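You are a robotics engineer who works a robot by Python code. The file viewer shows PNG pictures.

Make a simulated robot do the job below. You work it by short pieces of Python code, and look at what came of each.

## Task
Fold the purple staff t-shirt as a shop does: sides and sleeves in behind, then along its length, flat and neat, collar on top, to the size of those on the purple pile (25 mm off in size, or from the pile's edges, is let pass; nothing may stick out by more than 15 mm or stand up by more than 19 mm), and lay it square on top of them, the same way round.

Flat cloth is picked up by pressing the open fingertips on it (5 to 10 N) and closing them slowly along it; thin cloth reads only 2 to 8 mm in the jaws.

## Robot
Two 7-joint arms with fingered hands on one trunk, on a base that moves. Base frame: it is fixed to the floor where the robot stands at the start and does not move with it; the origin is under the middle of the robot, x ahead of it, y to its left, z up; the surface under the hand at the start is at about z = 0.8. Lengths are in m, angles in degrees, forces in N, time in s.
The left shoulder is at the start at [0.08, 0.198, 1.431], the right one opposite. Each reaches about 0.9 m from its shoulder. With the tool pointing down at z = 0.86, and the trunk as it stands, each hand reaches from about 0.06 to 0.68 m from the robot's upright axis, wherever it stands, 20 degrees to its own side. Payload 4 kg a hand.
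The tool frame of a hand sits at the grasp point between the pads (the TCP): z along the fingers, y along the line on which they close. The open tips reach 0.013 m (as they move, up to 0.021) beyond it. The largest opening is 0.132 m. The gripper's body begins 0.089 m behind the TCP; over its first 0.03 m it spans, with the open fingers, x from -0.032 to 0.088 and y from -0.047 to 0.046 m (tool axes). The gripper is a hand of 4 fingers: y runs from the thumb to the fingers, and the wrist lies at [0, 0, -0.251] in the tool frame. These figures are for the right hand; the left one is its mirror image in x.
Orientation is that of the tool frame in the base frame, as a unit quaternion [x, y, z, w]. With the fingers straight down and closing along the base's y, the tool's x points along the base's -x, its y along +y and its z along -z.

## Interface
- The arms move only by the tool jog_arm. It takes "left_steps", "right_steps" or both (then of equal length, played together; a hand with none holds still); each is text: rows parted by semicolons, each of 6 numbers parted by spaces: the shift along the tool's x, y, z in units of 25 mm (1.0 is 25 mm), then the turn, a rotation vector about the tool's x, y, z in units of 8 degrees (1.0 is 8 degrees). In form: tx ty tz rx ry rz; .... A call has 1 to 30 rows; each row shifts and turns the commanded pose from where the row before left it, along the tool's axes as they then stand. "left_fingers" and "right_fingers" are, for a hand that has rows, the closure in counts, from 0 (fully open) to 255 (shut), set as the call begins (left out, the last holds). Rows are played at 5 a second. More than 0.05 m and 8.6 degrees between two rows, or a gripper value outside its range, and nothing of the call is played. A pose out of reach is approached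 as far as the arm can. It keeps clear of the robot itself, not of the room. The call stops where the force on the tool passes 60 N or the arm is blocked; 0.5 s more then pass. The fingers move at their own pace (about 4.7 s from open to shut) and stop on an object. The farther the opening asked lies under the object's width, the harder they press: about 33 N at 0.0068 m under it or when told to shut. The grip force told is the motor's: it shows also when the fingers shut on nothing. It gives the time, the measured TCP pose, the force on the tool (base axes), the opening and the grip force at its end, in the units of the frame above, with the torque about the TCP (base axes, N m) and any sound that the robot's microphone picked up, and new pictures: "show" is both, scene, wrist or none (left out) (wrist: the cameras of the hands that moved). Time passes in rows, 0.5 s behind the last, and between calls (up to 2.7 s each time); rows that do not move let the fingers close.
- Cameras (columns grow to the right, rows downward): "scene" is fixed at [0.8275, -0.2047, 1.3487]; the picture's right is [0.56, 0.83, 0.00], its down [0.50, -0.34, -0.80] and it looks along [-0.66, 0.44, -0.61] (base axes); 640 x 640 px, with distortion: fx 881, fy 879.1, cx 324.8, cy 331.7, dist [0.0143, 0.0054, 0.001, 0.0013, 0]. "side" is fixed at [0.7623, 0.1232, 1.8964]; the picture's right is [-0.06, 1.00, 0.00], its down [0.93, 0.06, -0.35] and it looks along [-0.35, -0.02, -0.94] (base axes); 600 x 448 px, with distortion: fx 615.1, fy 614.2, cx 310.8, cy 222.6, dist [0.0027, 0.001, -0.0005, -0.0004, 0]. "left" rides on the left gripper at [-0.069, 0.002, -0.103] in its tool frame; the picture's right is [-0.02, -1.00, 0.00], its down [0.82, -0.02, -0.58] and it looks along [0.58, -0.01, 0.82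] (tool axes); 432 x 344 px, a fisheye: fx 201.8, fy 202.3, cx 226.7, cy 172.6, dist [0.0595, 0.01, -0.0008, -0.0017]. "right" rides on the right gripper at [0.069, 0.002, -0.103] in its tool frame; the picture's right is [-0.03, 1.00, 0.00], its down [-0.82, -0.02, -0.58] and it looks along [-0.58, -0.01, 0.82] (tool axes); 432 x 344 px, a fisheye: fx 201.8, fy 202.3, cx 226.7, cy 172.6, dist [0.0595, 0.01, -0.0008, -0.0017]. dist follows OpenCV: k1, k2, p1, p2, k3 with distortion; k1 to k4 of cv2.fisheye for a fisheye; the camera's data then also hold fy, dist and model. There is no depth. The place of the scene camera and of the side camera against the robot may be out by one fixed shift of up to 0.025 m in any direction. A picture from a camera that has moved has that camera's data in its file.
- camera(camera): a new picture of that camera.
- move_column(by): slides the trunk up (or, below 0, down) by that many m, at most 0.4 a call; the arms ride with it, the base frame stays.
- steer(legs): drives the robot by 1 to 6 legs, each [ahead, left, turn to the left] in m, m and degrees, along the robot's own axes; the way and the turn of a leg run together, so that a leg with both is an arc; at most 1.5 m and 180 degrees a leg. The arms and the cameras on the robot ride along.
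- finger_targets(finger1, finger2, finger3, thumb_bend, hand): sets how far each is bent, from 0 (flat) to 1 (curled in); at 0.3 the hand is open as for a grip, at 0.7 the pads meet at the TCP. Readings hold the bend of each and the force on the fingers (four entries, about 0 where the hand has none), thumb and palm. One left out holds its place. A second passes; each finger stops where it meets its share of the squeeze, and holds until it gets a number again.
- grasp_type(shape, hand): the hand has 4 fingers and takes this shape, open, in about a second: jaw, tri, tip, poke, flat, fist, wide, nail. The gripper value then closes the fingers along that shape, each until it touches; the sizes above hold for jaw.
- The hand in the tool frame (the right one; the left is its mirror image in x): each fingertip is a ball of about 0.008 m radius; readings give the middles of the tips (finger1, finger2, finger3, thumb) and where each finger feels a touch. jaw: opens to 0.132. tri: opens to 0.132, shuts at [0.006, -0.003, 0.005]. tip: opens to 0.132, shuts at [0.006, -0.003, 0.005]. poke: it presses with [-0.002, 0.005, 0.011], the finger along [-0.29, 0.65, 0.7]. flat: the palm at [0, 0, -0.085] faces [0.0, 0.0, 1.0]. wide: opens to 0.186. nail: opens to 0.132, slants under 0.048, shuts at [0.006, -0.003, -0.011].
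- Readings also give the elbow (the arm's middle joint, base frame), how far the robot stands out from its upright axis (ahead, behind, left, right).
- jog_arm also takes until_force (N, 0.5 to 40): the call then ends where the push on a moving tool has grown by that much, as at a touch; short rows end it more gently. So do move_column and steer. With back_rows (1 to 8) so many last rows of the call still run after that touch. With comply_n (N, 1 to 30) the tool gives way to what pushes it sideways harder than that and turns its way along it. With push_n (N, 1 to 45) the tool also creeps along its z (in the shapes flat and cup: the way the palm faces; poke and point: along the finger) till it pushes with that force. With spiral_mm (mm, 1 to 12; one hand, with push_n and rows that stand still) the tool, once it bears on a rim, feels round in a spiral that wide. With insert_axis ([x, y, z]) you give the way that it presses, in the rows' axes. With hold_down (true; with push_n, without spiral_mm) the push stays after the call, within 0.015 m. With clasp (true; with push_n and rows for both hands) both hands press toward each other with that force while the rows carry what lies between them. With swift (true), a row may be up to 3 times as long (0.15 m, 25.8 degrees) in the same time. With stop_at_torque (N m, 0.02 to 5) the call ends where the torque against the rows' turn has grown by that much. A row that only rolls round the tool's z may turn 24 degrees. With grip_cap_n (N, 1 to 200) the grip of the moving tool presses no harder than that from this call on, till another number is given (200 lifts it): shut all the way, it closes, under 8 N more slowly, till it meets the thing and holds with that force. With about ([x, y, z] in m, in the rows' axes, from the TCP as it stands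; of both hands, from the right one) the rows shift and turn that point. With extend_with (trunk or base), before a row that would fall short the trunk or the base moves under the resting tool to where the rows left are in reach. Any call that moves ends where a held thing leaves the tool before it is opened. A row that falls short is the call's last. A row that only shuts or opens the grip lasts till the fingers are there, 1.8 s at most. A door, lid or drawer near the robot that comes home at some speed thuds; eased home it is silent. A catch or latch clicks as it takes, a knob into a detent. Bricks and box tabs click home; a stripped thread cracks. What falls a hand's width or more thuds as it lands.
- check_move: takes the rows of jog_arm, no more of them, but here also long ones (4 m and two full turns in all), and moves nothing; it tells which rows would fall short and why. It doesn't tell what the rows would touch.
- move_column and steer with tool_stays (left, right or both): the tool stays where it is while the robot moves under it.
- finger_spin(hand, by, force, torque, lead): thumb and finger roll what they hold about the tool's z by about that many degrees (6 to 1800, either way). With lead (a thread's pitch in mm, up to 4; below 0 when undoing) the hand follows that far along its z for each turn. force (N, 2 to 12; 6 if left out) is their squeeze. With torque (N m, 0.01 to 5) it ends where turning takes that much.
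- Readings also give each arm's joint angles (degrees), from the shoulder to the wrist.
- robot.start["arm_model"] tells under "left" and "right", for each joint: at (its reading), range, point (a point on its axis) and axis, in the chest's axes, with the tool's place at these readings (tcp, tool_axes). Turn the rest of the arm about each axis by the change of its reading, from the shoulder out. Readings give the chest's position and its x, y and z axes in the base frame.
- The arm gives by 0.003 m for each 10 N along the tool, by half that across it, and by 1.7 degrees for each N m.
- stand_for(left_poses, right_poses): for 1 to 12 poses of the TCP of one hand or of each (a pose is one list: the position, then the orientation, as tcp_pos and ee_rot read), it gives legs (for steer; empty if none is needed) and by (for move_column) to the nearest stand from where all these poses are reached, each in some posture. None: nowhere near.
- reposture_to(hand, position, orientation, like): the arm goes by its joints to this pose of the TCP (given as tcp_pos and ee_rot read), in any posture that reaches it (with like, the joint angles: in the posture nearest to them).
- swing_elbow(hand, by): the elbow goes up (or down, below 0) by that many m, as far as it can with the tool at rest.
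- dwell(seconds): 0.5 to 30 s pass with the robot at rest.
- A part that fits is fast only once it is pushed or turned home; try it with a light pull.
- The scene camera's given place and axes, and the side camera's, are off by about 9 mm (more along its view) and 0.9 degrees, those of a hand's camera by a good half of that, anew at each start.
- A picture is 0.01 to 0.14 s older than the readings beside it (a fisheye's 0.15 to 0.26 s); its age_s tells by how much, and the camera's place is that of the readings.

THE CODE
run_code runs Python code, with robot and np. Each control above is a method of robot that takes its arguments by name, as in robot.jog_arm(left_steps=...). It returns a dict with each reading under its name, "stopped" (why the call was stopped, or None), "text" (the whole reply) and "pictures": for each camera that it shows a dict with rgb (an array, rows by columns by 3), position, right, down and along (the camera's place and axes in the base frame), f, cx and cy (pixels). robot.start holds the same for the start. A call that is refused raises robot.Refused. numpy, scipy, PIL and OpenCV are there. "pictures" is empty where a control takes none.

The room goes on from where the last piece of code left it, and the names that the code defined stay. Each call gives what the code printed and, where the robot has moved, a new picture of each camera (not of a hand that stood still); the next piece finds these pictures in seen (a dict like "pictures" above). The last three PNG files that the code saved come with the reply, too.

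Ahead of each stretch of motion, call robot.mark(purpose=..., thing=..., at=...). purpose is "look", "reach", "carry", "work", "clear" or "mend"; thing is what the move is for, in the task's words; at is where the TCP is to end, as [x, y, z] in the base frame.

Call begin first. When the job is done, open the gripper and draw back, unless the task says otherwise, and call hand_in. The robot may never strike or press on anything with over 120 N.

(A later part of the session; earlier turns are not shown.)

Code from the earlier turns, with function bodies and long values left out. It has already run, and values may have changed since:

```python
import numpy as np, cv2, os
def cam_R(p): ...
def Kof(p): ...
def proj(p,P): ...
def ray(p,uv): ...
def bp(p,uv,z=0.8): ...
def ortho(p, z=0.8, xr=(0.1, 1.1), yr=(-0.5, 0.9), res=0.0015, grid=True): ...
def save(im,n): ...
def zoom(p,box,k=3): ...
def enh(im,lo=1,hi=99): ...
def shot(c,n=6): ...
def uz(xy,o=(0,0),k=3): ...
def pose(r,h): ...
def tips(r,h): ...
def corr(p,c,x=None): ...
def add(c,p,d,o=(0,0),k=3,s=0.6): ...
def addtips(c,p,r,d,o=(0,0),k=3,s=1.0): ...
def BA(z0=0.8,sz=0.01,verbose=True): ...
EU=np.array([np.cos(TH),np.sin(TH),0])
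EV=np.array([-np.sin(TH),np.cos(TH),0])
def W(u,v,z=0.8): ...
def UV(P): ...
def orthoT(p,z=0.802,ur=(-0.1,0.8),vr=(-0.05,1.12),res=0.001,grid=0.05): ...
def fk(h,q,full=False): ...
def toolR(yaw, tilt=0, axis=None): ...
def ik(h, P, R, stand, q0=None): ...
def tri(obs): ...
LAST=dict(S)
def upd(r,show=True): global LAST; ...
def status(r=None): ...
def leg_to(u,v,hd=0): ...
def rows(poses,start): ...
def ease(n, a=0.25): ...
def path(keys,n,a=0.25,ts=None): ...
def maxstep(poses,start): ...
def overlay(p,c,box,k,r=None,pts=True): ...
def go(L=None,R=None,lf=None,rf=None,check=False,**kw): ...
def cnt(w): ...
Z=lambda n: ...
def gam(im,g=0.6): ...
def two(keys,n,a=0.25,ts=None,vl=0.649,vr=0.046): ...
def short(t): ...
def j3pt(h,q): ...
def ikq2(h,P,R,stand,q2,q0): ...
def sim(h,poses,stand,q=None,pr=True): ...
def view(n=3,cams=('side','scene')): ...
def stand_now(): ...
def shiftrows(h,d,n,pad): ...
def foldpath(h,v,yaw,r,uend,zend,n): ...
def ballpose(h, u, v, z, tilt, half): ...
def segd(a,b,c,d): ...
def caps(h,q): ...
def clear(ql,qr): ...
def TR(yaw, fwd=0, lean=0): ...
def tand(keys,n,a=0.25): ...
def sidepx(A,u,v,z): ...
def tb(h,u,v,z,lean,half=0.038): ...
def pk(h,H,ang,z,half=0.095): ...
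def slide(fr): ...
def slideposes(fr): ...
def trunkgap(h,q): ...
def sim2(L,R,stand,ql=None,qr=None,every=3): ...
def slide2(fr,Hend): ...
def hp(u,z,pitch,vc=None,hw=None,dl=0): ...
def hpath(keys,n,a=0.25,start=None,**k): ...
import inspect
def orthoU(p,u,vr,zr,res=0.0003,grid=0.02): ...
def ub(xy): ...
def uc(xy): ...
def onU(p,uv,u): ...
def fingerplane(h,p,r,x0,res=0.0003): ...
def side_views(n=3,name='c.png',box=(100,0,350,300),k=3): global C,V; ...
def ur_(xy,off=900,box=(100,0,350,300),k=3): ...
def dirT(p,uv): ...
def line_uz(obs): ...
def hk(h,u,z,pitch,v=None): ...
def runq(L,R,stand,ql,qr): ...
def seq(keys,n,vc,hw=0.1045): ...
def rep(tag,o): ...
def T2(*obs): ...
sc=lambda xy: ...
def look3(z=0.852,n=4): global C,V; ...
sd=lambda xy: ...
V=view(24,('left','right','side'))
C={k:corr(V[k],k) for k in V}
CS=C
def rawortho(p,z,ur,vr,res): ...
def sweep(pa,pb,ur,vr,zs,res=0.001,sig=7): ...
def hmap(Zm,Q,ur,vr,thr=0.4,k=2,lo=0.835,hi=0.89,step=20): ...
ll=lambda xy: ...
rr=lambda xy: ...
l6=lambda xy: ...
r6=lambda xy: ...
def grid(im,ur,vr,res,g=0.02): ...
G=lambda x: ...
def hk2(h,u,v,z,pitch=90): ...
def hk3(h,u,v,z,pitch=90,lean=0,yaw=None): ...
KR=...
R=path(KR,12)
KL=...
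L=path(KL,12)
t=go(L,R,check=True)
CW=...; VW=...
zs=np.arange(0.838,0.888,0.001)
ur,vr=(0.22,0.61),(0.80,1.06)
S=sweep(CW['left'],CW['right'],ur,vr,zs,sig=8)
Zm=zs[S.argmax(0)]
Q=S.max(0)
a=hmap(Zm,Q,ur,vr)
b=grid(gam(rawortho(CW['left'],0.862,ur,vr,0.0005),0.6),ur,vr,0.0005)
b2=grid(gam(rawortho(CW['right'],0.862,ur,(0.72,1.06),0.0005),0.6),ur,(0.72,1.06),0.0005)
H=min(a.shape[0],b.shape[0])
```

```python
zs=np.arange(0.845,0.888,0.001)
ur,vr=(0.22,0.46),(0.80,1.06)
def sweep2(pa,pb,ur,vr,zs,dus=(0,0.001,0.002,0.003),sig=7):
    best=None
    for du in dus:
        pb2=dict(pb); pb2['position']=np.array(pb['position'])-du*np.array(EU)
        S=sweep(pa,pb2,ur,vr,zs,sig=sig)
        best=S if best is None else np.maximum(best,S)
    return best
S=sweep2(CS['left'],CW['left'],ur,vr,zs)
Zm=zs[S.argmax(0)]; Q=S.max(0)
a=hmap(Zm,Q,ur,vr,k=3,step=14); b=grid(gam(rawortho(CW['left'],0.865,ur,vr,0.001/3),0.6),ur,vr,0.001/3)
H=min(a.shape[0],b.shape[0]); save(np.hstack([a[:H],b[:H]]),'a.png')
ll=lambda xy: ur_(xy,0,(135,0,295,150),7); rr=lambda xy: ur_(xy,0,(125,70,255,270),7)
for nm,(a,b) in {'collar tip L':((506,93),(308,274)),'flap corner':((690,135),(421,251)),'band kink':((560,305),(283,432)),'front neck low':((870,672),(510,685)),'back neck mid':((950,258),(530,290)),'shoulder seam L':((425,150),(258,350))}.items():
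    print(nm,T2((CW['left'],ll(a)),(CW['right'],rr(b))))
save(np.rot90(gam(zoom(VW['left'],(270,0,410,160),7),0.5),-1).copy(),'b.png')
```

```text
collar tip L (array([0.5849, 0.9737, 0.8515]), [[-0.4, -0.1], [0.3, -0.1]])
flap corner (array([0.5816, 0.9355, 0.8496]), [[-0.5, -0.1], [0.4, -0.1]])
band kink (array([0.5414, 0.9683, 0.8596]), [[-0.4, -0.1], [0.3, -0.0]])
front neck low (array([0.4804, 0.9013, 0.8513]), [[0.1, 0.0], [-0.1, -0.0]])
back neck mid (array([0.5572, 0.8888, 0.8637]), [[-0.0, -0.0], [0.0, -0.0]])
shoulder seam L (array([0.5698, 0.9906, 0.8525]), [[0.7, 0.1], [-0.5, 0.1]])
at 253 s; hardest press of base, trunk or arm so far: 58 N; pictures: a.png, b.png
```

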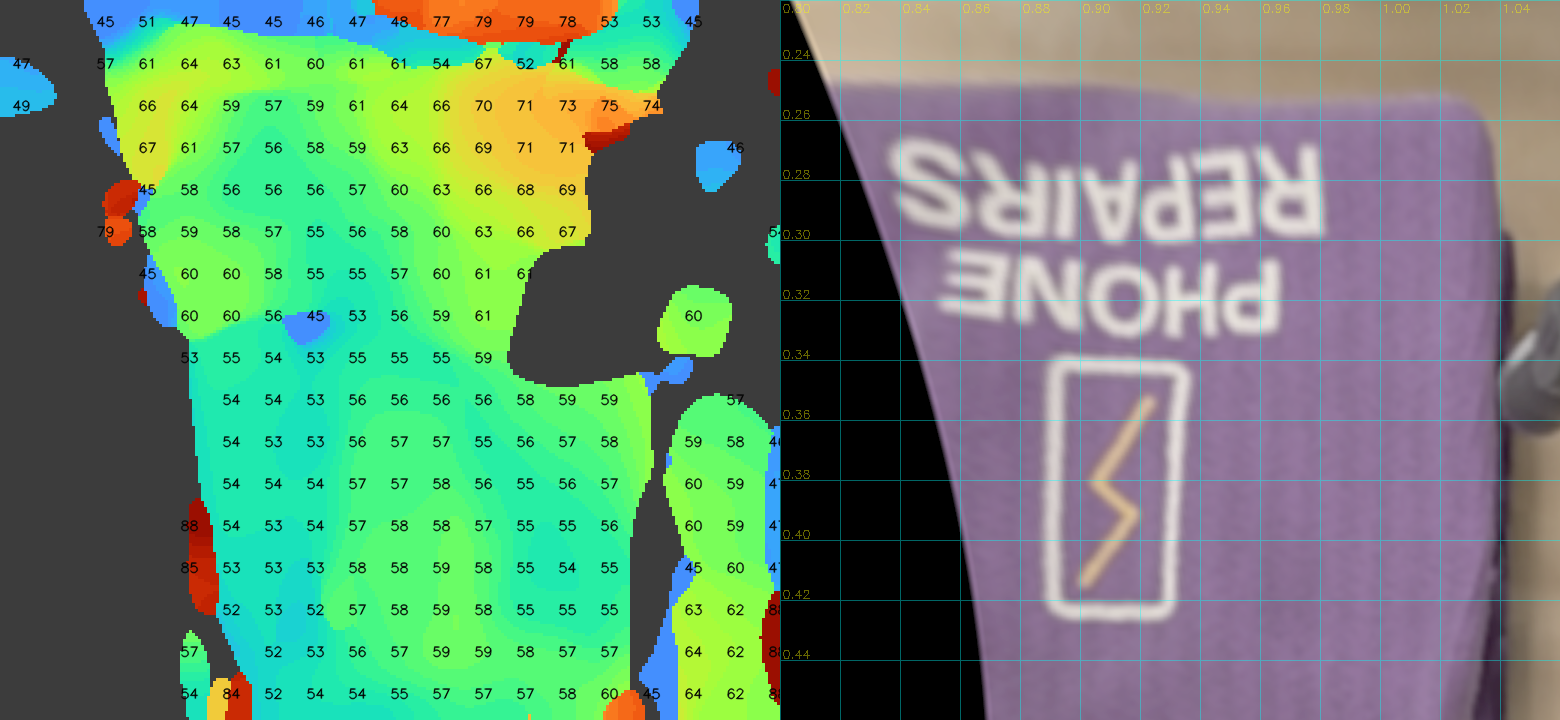

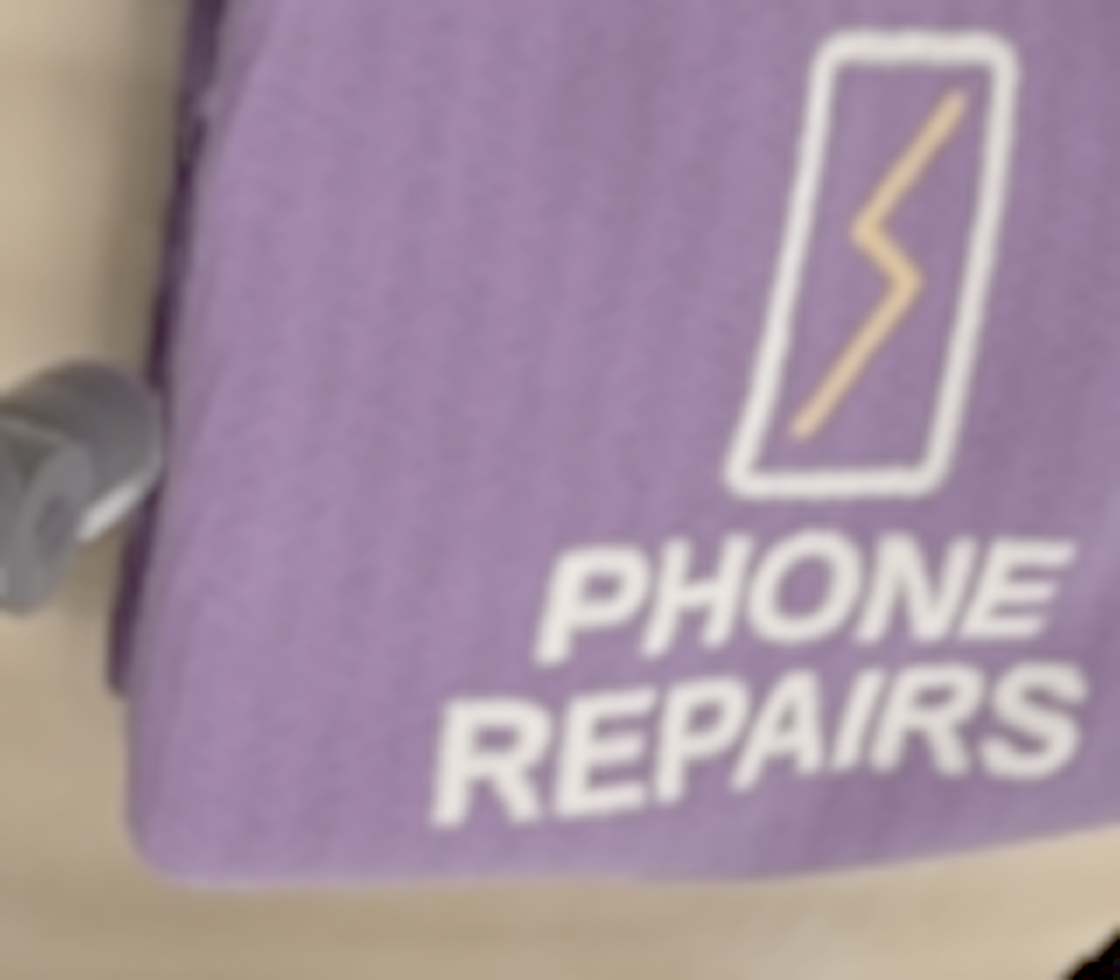

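```python
def tipto(h,u,v,z,pitch,which='far',half=0.074,lean=0):
    R_=TR(-90 if h=='left' else 90,pitch-90,lean)
    y=R_.apply([0,1,0]); 
    if (y@np.array(EU)>0)!=(which=='far'): y=-y
    return (np.array(W(u,v,z))-half*y-0.005*R_.apply([0,0,1]),R_)
KL=[pose(LAST,'left'),tipto('left',0.523,1.01,0.91,96,lean=6),tipto('left',0.518,0.997,0.878,99),tipto('left',0.518,0.997,0.849,99)]
KR=[pose(LAST,'right'),tipto('right',0.523,0.793,0.91,96),tipto('right',0.518,0.799,0.878,99),tipto('right',0.518,0.799,0.849,99)]
L=path(KL,12); R=path(KR,12)
print(maxstep(L,pose(LAST,'left')))
sim2(L,R,stand_now(),every=4); t=go(L,R,check=True); print(short(t))
if 'every row is in reach' in t:
    robot.mark(purpose="reach", thing="shoulders of the folded purple t-shirt", at=[float(x) for x in L[-1][0]])
    r=go(L,R)
    look3(n=6); VX=V; CX=C
    for h in ('left','right'): print(h,np.round([UV(p) for p in tips(LAST,h)],4).tolist())
```

```text
(np.float64(0.01492397684461856), np.float64(4.291525337400384))
   0 [13, -17, 79, 44, 79, -137, 48] 0 [-11, -16, 75, 55, 123, 143, -45] 0 (0.207, 'cam', 'wrist') (0.06, 0.065)
   4 [-2, -16, 79, 43, 66, -139, 58] 0 [-13, -11, 71, 47, 123, 146, -45] 0 (0.117, 'cam', 'wrist') (0.061, 0.077)
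   8 [-12, -8, 71, 37, 55, -138, 65] 0 [-13, -6, 63, 44, 127, 142, -42] 0 (0.057, 'cam', 'wrist') (0.081, 0.086)
   11 [-12, -7, 65, 38, 51, -133, 62] 0 [-13, -5, 58, 46, 130, 138, -39] 0 (0.057, 'cam', 'wrist') (0.083, 0.089)
   worst arms 0.057 trunk 0.056
every row is in reach
t 255.4 stopped None
  left uvz [0.4459 0.9959 0.8692] F [-1.6, 0.9, 9.2] w 0.1316 gf 0.0 ff [0.0, 0.1, 0.0, 0.1, 0.1, 0.0] q [-12, -9, 68, 39, 51, -134, 62]
  right uvz [0.4457 0.7984 0.8691] F [1.1, 1.6, 8.1] w 0.1318 gf 0.1 ff [0.1, 0.0, 0.1, 0.0, 0.0, 0.0] q [-13, -6, 59, 48, 129, 139, -39]
  base [-0.032  0.892] 0.2 chest z 1.336
left [[0.5188, 0.9779, 0.8549], [0.5182, 1.0141, 0.8539], [0.3722, 1.0135, 0.8747], [0.3719, 0.9778, 0.8745]]
right [[0.3713, 0.7802, 0.8745], [0.3716, 0.8157, 0.8743], [0.5188, 0.8159, 0.8546], [0.5187, 0.7792, 0.8537]]
at 255 s; hardest press of base, trunk or arm so far: 58 N; pictures: scene, right, left, side, a.png, c.png, b.png
```

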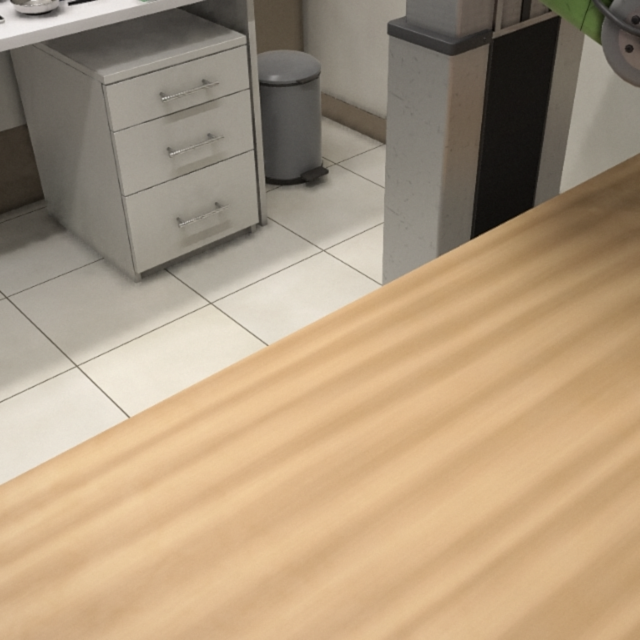

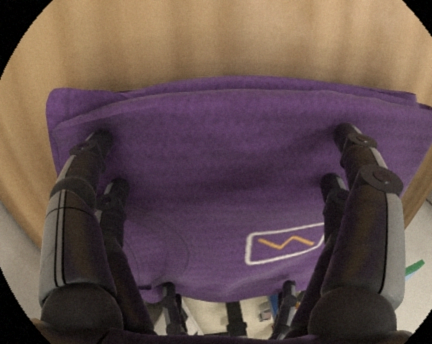

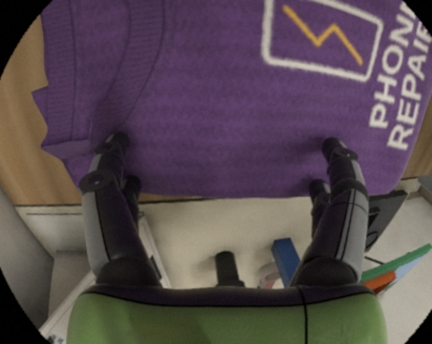

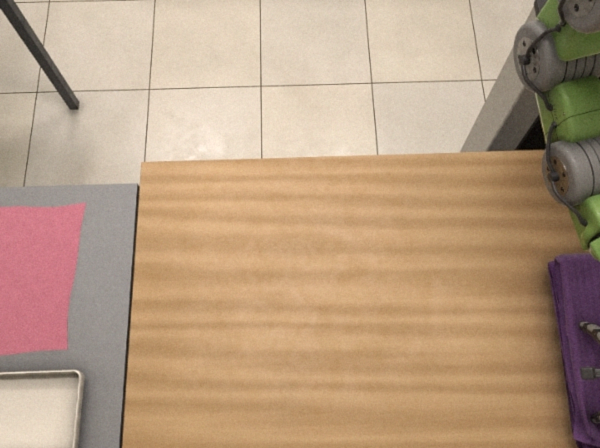

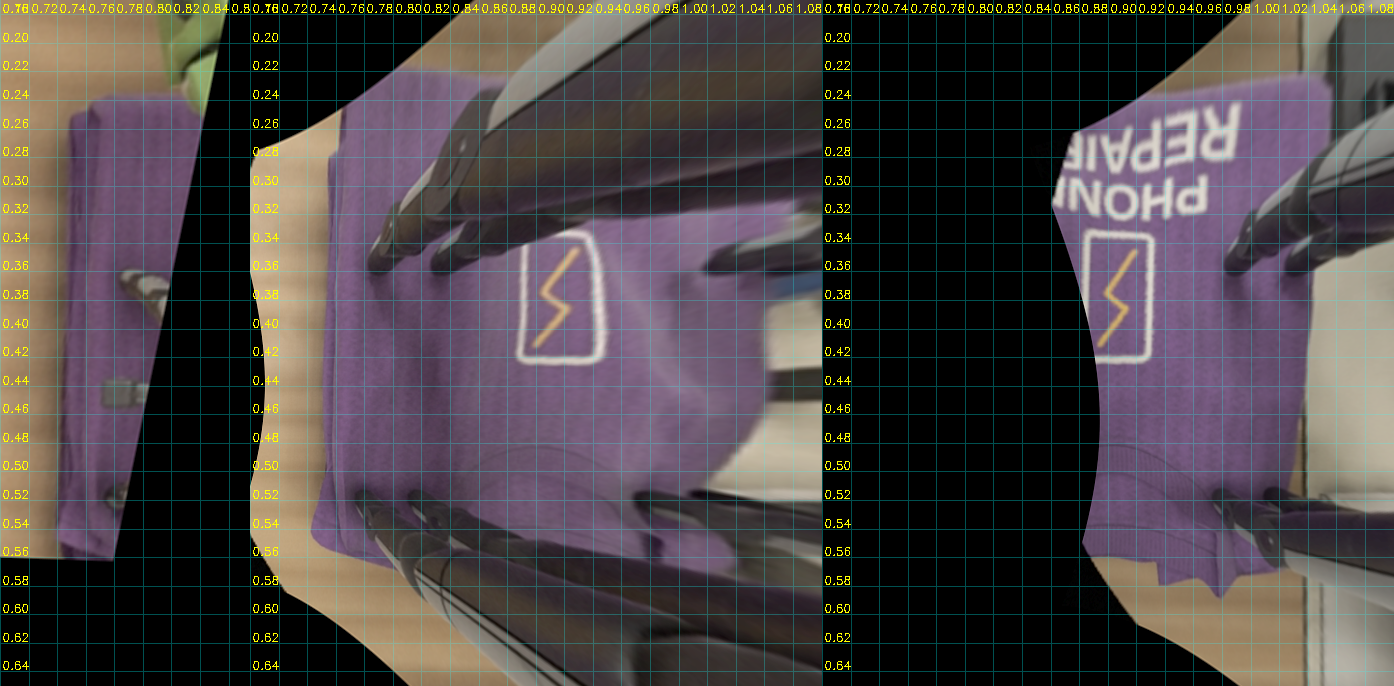

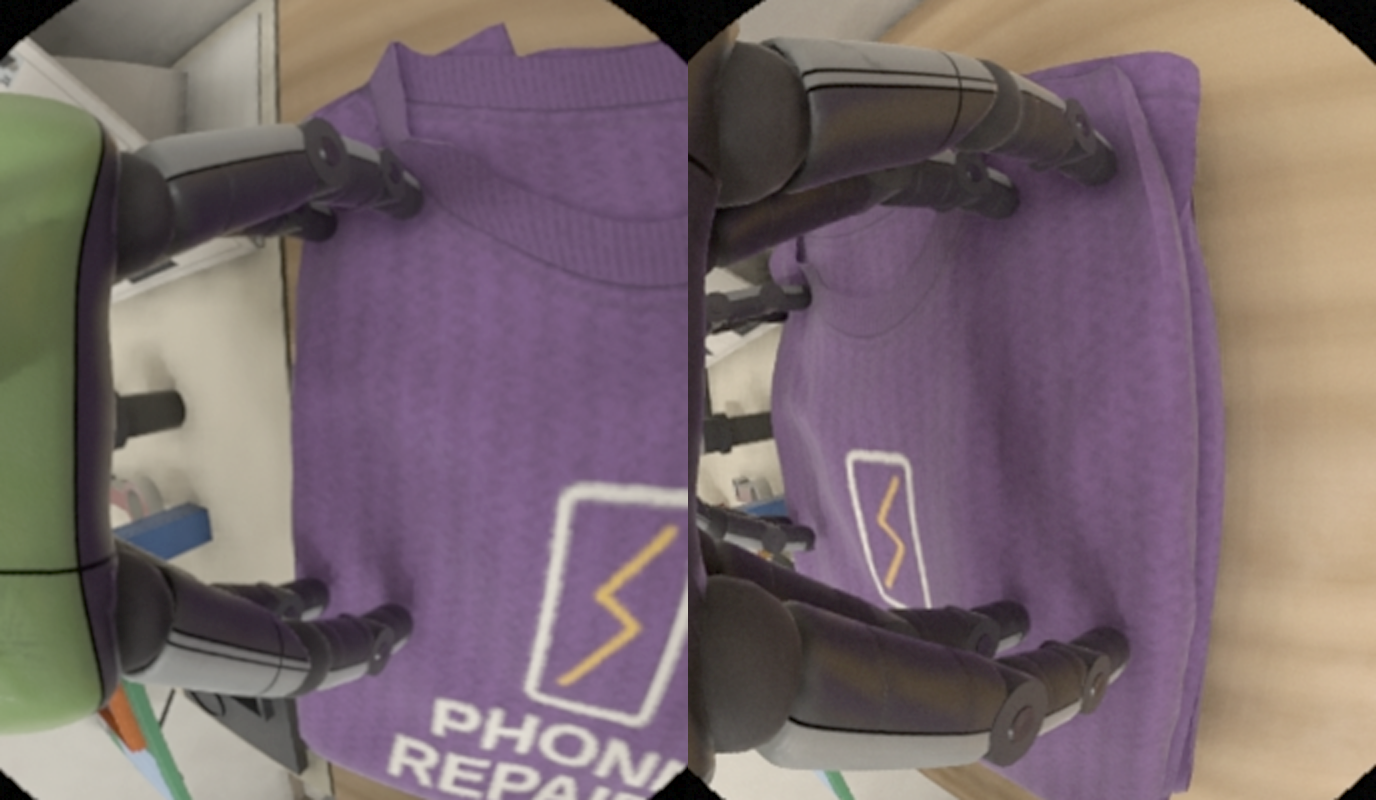

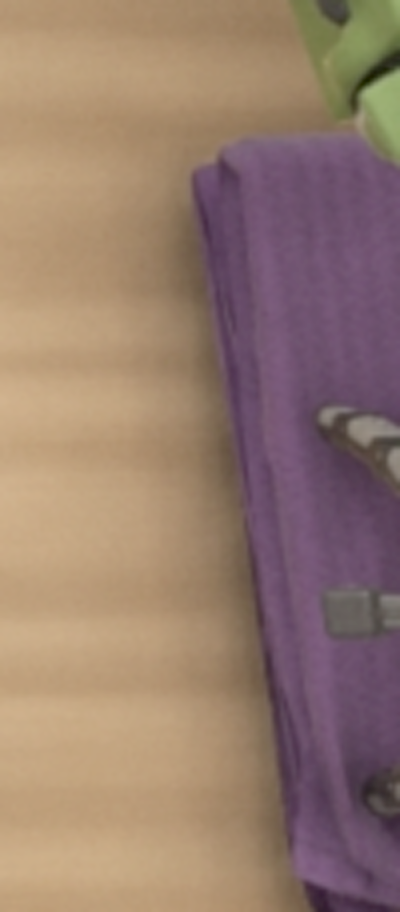

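```python
def rel(h,d,n):
    P,R_=pose(LAST,h); return path([(P,R_),(P+d[0]*np.array(EU)+d[1]*np.array(EV)+np.array([0,0,d[2]]),R_)],n)
L=rel('left',(0.009,0,0.001),5); R=rel('right',(0.009,0,0.001),5)
robot.mark(purpose="work", thing="square the folded purple t-shirt on the pile", at=[float(x) for x in L[-1][0]])
r=go(L,R)
V=view(6,('side','left','right')); C={k:corr(V[k],k) for k in V}; VY=V; CY=C
for h in ('left','right'): print(h,np.round([UV(p) for p in tips(LAST,h)],4).tolist())
def cmpv(cam,A,B,z,ur,vr,res=0.0004):
    return np.hstack([grid(gam(rawortho(X[cam],z,ur,vr,res),0.6),ur,vr,res) for X in (A,B)])
save(cmpv('right',CX,CY,0.848,(0.22,0.61),(0.72,0.96),0.0005),'a.png')
save(cmpv('left',CX,CY,0.852,(0.22,0.61),(0.85,1.07),0.0005),'b.png')
save(np.hstack([gam(zoom(X['side'],(535,240,600,448),5),0.6) for X in (VX,VY)]),'c.png')
```

```text
t 256.8 stopped None
  left uvz [0.4549 0.9962 0.87  ] F [-5.1, 0.7, 6.2] w 0.1314 gf 0.0 ff [0.1, 0.0, 0.0, 0.0, 0.0, 0.0] q [-12, -6, 66, 37, 51, -133, 61]
  right uvz [0.4548 0.7988 0.8691] F [-3.2, 0.1, 5.8] w 0.1316 gf 0.0 ff [0.0, 0.0, 0.0, 0.0, 0.0, 0.0] q [-13, -4, 58, 46, 129, 138, -39]
  base [-0.032  0.892] 0.2 chest z 1.3358
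left [[0.5263, 0.9787, 0.8539], [0.5271, 1.0142, 0.8547], [0.3812, 1.0139, 0.8756], [0.3808, 0.9782, 0.8754]]
right [[0.3804, 0.7806, 0.8747], [0.3807, 0.8161, 0.8745], [0.5275, 0.8172, 0.8525], [0.5271, 0.7798, 0.8537]]
at 257 s; hardest press of base, trunk or arm so far: 58 N; pictures: scene, right, left, side, a.png, b.png, c.png
```

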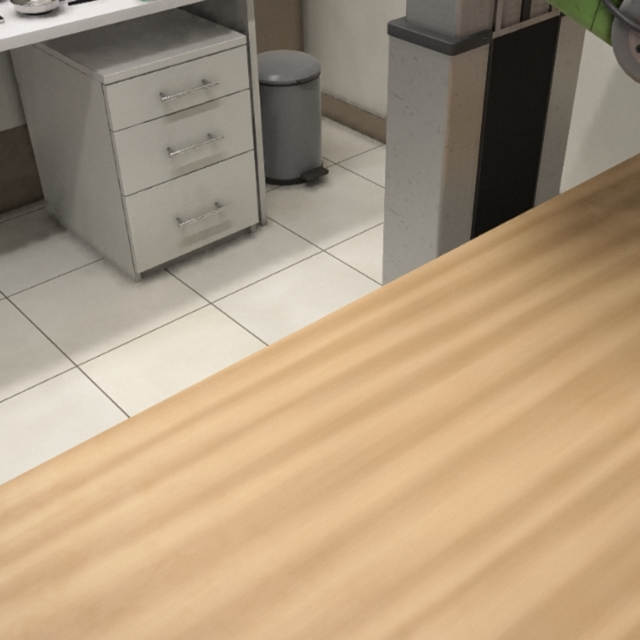

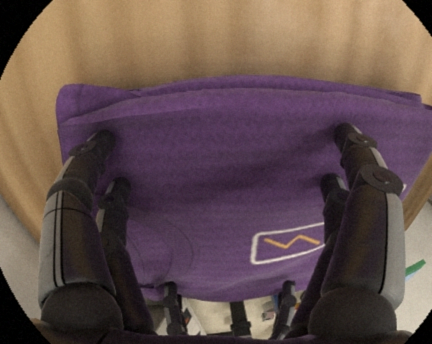

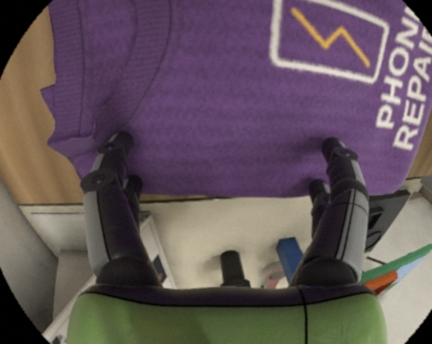

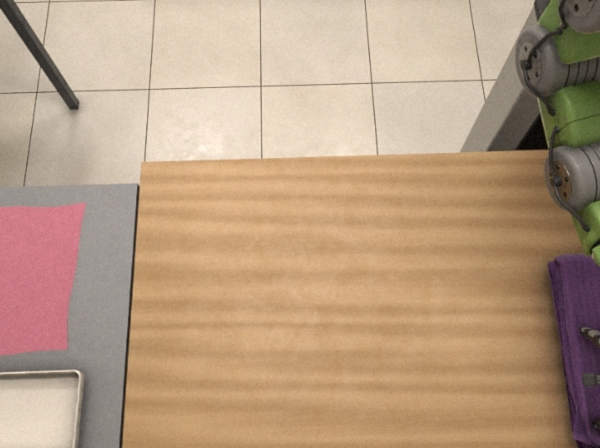

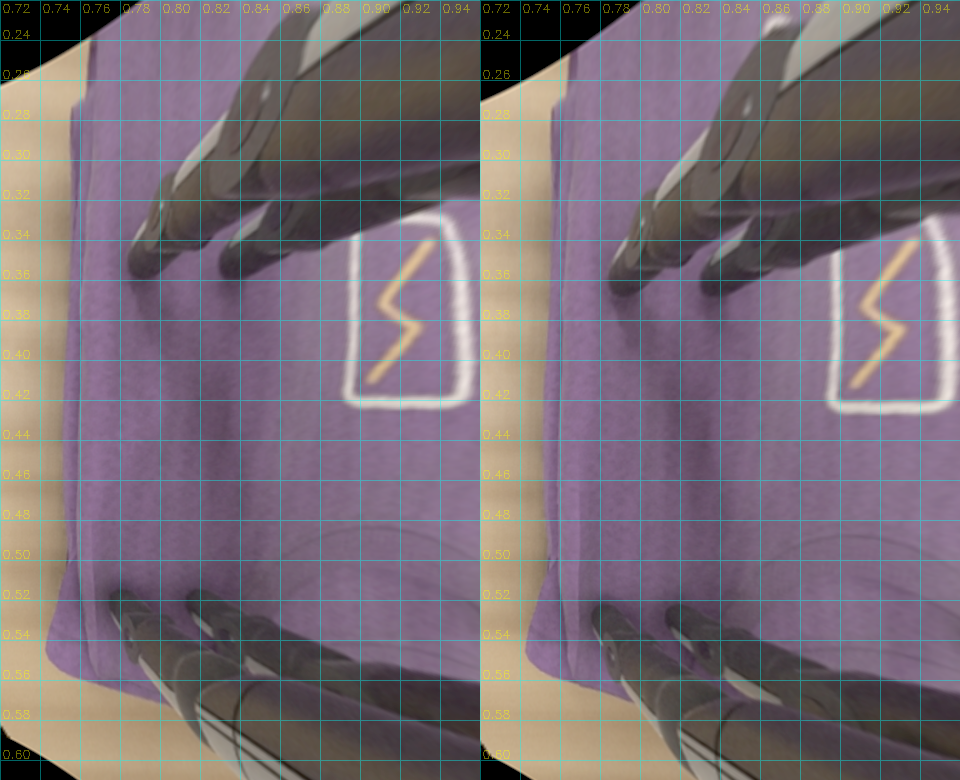

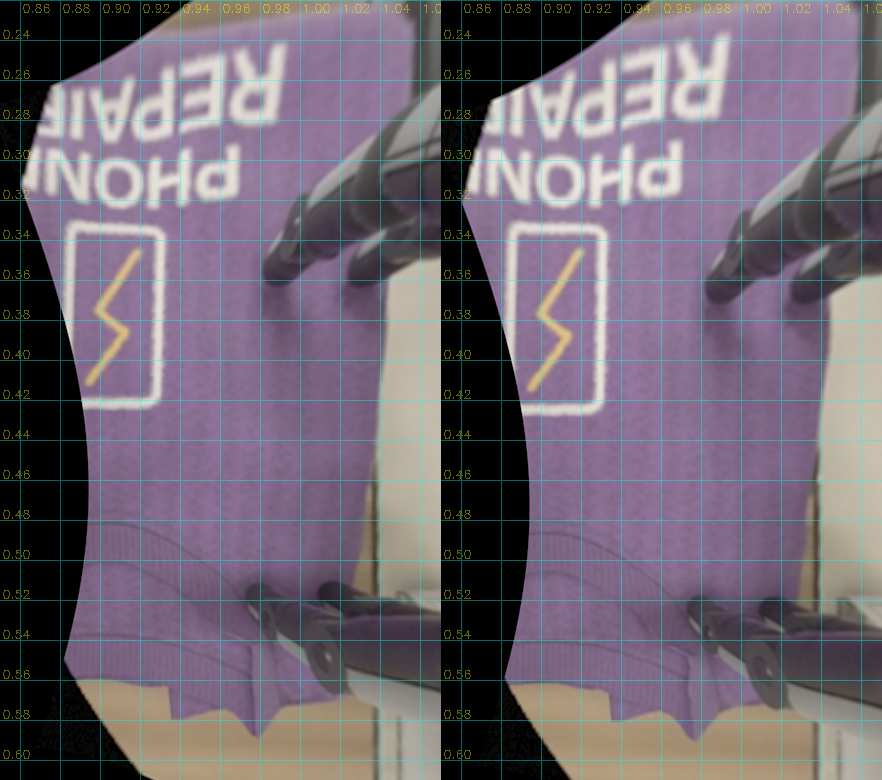

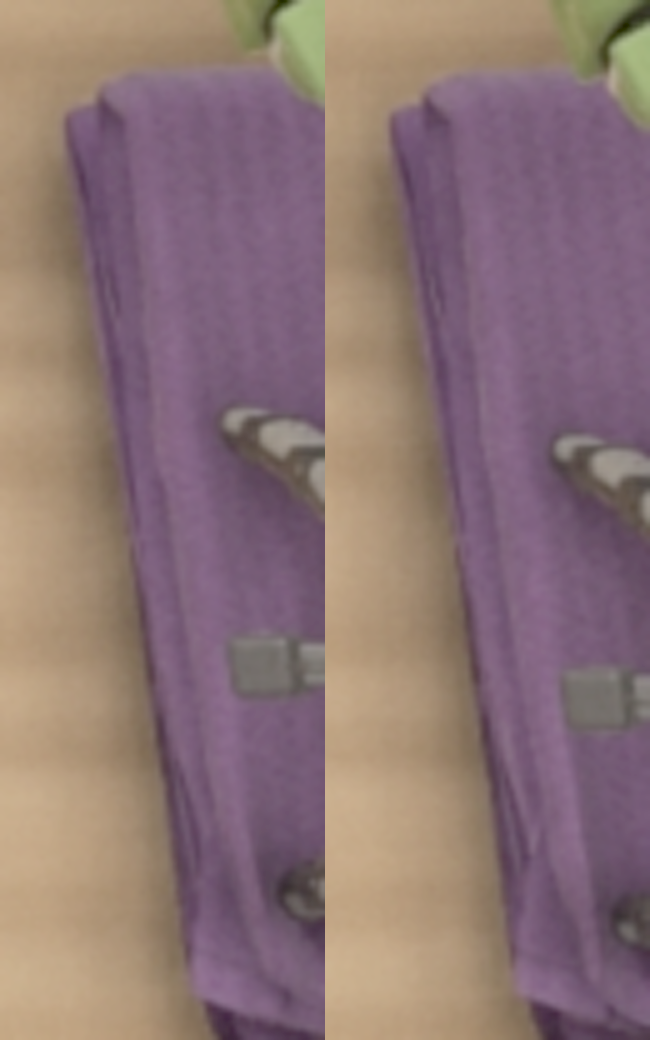

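```python
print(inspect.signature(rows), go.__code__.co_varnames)
def go2(SL,L,SR,R,lf=None,rf=None,check=False,**kw):
    a={}
    if L is not None: a['left_steps']=rows(SL,L)
    if R is not None: a['right_steps']=rows(SR,R)
    if check: return robot.check_move(**a)['text']
    if lf is not None: a['left_fingers']=int(lf)
    if rf is not None: a['right_fingers']=int(rf)
    r=robot.jog_arm(**a,**kw); upd(r); return r
SL=tipto('left',0.527,0.9965,0.850,99); SR=tipto('right',0.527,0.7988,0.850,99)
KL=[SL,tipto('left',0.533,0.9965,0.8565,99),tipto('left',0.560,0.9965,0.854,99),tipto('left',0.563,0.9965,0.851,99)]
KR=[SR,tipto('right',0.533,0.7988,0.8565,99),tipto('right',0.556,0.7985,0.854,99),tipto('right',0.559,0.7985,0.851,99)]
L=path(KL,8); R=path(KR,8)
try:
    print(rows(SL,L)[:120])
except Exception as e:
    print('ERR',e); import dis; dis.dis(go)
```

```text
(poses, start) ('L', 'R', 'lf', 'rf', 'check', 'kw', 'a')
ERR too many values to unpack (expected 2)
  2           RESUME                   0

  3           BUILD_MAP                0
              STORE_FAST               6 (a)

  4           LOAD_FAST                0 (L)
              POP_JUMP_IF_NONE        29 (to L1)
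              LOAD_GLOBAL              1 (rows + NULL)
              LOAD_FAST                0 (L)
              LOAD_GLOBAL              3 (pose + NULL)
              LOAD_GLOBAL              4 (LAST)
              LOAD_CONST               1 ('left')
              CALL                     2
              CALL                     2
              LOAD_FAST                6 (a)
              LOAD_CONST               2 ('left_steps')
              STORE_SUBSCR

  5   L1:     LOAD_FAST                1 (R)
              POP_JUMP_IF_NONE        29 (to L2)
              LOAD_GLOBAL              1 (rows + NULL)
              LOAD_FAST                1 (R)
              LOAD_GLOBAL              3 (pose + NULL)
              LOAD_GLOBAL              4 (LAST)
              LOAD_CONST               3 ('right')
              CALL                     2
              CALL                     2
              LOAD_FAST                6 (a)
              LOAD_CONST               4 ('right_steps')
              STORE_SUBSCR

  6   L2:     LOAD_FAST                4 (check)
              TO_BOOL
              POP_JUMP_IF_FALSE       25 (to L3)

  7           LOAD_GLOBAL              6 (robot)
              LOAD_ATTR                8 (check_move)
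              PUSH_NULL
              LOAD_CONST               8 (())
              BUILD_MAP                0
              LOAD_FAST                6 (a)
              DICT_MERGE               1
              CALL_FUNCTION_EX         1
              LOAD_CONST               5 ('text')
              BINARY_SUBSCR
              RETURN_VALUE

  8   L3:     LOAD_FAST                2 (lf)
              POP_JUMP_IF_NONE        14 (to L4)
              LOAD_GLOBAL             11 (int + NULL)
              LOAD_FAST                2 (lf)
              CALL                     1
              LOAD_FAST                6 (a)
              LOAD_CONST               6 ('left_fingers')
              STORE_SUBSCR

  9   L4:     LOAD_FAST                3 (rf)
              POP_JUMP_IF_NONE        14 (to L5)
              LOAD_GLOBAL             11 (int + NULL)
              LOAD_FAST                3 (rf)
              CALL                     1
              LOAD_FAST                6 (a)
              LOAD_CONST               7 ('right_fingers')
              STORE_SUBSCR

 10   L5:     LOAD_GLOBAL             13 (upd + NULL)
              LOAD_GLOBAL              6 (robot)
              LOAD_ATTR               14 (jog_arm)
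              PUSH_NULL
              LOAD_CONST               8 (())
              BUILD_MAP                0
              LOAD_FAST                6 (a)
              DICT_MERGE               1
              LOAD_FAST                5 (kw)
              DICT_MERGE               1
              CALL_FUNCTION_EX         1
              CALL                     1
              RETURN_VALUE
at 257 s; hardest press of base, trunk or arm so far: 58 N; pictures: none, as the robot has not moved
```

```python
def go2(SL,L,SR,R,lf=None,rf=None,check=False,**kw):
    a={}
    if L is not None: a['left_steps']=rows(L,SL)
    if R is not None: a['right_steps']=rows(R,SR)
    if check: return robot.check_move(**a)['text']
    if lf is not None: a['left_fingers']=int(lf)
    if rf is not None: a['right_fingers']=int(rf)
    r=robot.jog_arm(**a,**kw); upd(r); return r
KL=[SL,tipto('left',0.533,0.9965,0.8565,99),tipto('left',0.556,0.9965,0.8545,99),tipto('left',0.561,0.9965,0.852,99)]
KR=[SR,tipto('right',0.533,0.7988,0.8565,99),tipto('right',0.552,0.7985,0.855,99),tipto('right',0.556,0.7985,0.854,99)]
L=path(KL,7); R=path(KR,7)
robot.mark(purpose="work", thing="smooth the collar end of the folded purple t-shirt", at=[float(x) for x in L[-1][0]])
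r=go2(SL,L,SR,R)
SL,SR=L[-1],R[-1]
look3(n=5)
for h in ('left','right'): print(h,np.round([UV(p) for p in tips(LAST,h)],4).tolist())
```

```text
t 259.4 stopped None
  left uvz [0.4883 0.9964 0.8702] F [-2.9, 0.7, 2.7] w 0.1313 gf 0.1 ff [0.1, 0.1, 0.0, 0.0, 0.0, 0.1] q [-11, 4, 60, 32, 50, -132, 60]
  right uvz [0.4841 0.7982 0.8709] F [-0.8, 0.2, 2.2] w 0.132 gf 0.1 ff [0.0, 0.0, 0.1, 0.0, 0.0, 0.0] q [-12, 5, 54, 41, 130, 138, -39]
  base [-0.032  0.892] 0.2 chest z 1.3311
left [[0.56, 0.9783, 0.8541], [0.5607, 1.0147, 0.8531], [0.4148, 1.0139, 0.8765], [0.4144, 0.9782, 0.8762]]
right [[0.4099, 0.7797, 0.8773], [0.4101, 0.8152, 0.8771], [0.5576, 0.8152, 0.8549], [0.5559, 0.7802, 0.8538]]
at 259 s; hardest press of base, trunk or arm so far: 58 N; pictures: scene, right, left, side, a.png, c.png, b.png
```

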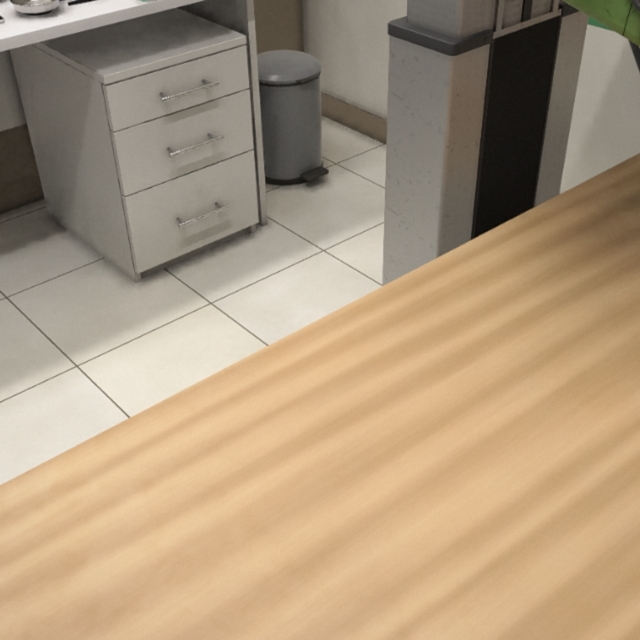

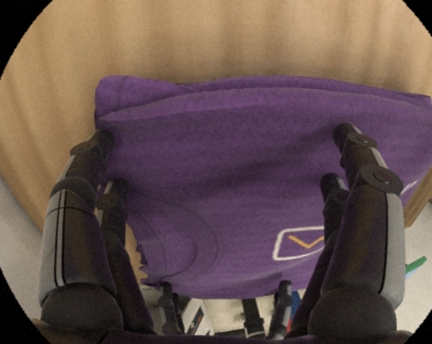

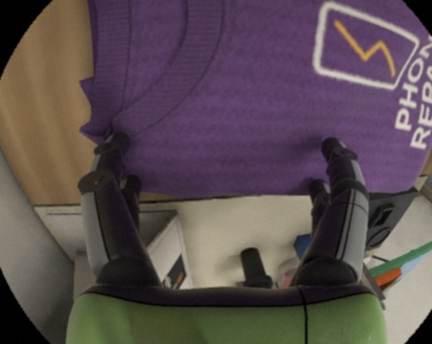

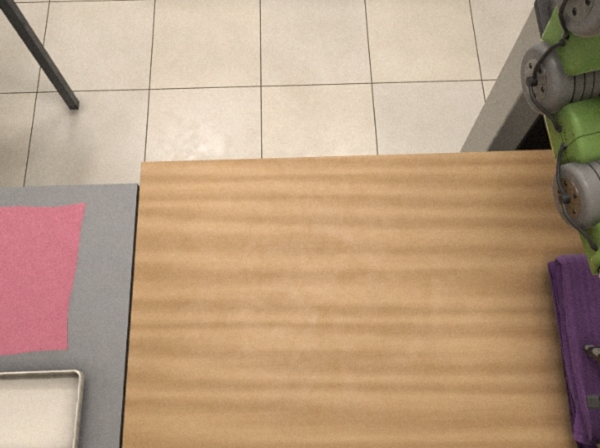

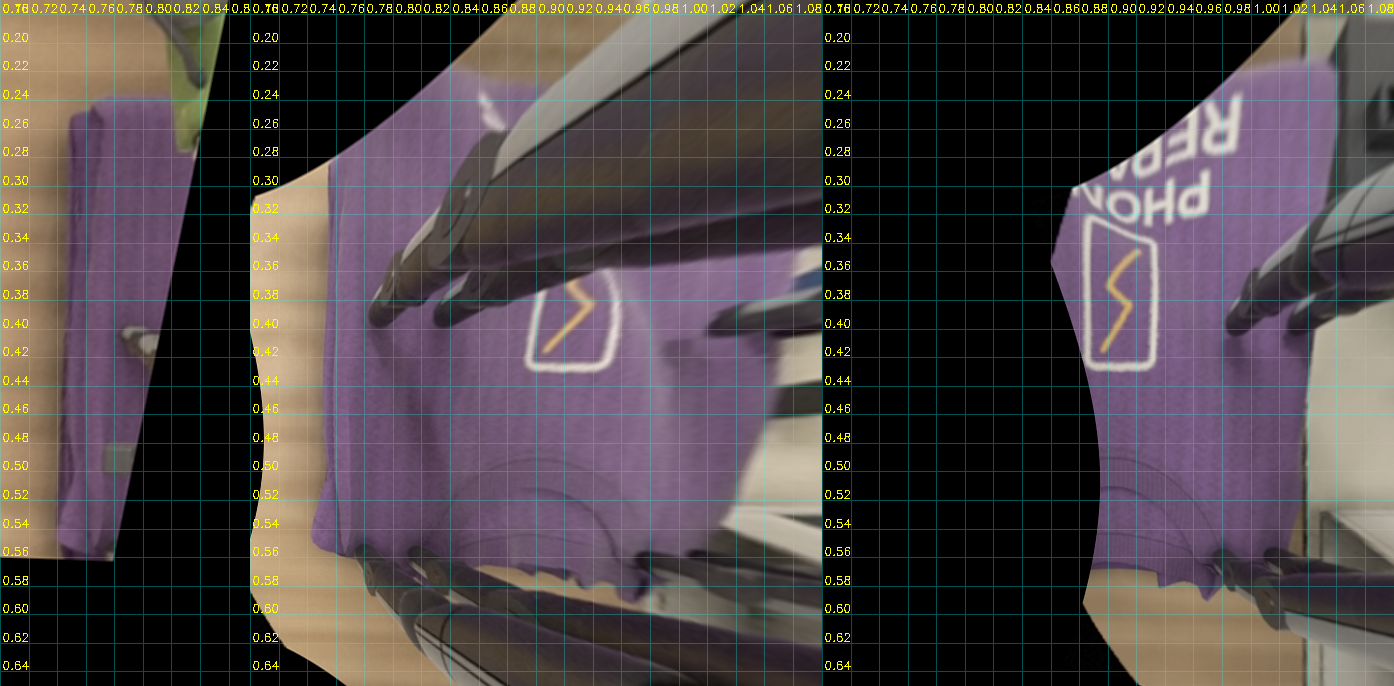

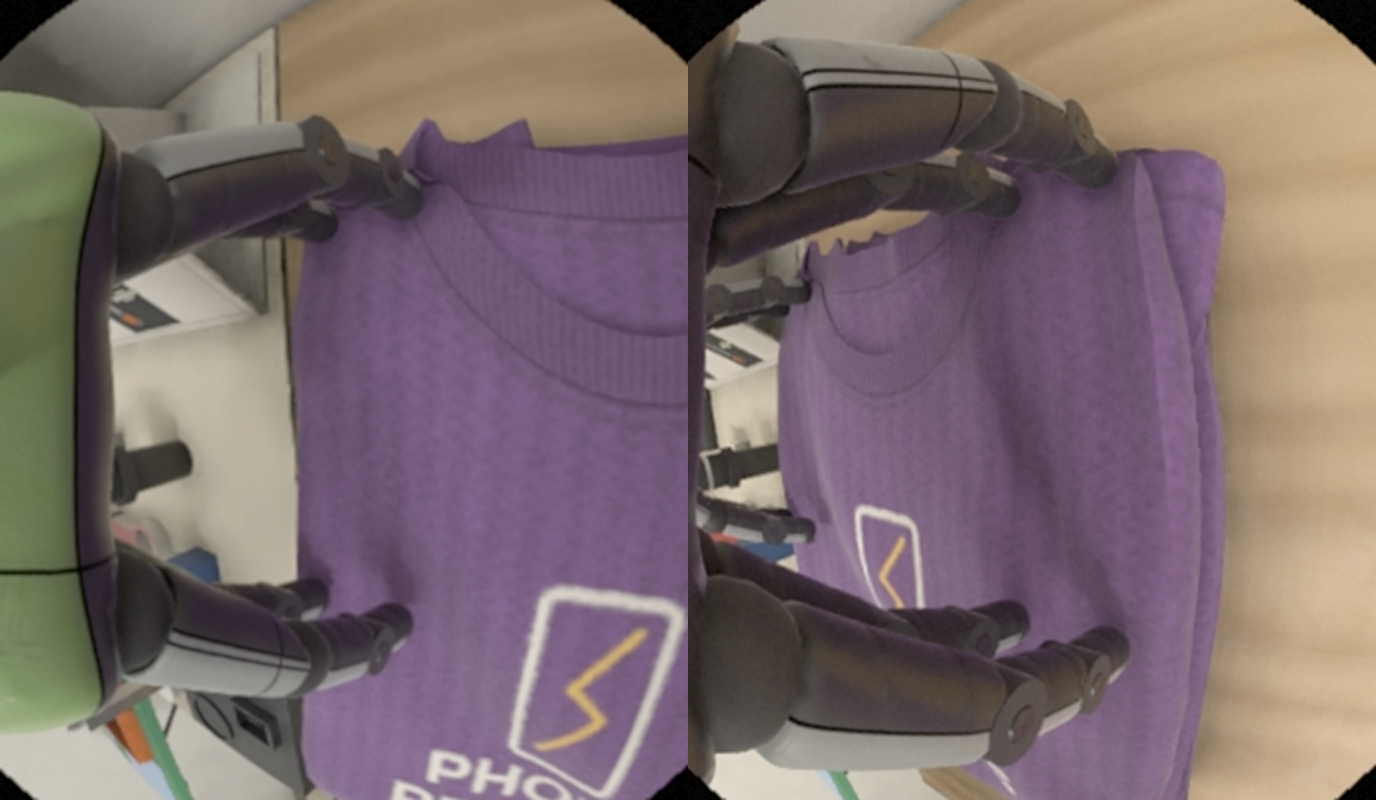

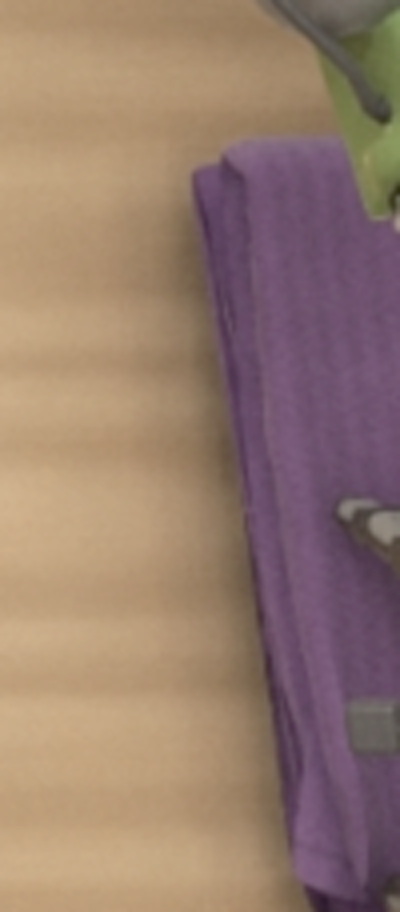

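```python
KL=[SL,tipto('left',0.560,0.9965,0.885,98),hk3('left',0.43,0.99,0.935,90),hk3('left',0.345,0.985,0.945,82)]
KR=[SR,tipto('right',0.555,0.7985,0.885,98),hk3('right',0.43,0.795,0.935,90),hk3('right',0.345,0.795,0.945,82)]
L=path(KL,13); R=path(KR,13)
sim2(L,R,stand_now(),every=4); t=go2(SL,L,SR,R,check=True); print(short(t))
if 'every row is in reach' in t:
    robot.mark(purpose="reach", thing="fold of the folded purple t-shirt", at=[float(x) for x in tipto('left',0.266,0.997,0.856,82,'near')[0]])
    r=go2(SL,L,SR,R); SL,SR=L[-1],R[-1]
    look3(n=16); VZ=V; CZ=C
    zs=np.arange(0.842,0.888,0.001); ur,vr=(0.22,0.61),(0.80,1.06)
    S=sweep(C['left'],C['right'],ur,vr,zs,sig=8); Zm=zs[S.argmax(0)]; Q=S.max(0)
    save(hmap(Zm,Q,ur,vr,k=3,step=14),'b.png')
```

```text
0 [-11, 5, 59, 31, 51, -133, 60] 0 [-12, 5, 54, 40, 129, 138, -40] 0 (0.057, 'cam', 'wrist') (0.108, 0.108)
   4 [-13, -9, 75, 38, 54, -139, 66] 0 [-13, -9, 69, 47, 123, 145, -44] 0 (0.056, 'cam', 'wrist') (0.08, 0.081)
   8 [-17, -36, 86, 61, 52, -138, 69] 0 [-17, -33, 78, 70, 121, 145, -41] 0 (0.052, 'cam', 'wrist') (0.063, 0.059)
   12 [-22, -52, 85, 80, 47, -134, 70] 0 [-21, -46, 76, 88, 122, 142, -35] 0 (0.049, 'cam', 'wrist') (0.088, 0.081)
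   worst arms 0.049 trunk 0.053
every row is in reach
t 262.7 stopped None
  left uvz [0.3441 0.9846 0.9455] F [1.6, 1.9, -0.1] w 0.131 gf 0.0 ff [0.0, 0.0, 0.0, 0.0, 0.1, 0.0] q [-22, -55, 88, 79, 45, -132, 70]
  right uvz [0.3453 0.7945 0.9442] F [0.8, 2.1, -0.4] w 0.1312 gf 0.1 ff [0.0, 0.0, 0.1, 0.1, 0.0, 0.1] q [-21, -48, 77, 87, 123, 140, -34]
  base [-0.032  0.892] 0.2 chest z 1.33
at 263 s; hardest press of base, trunk or arm so far: 58 N; pictures: scene, right, left, side, a.png, c.png, b.png
```

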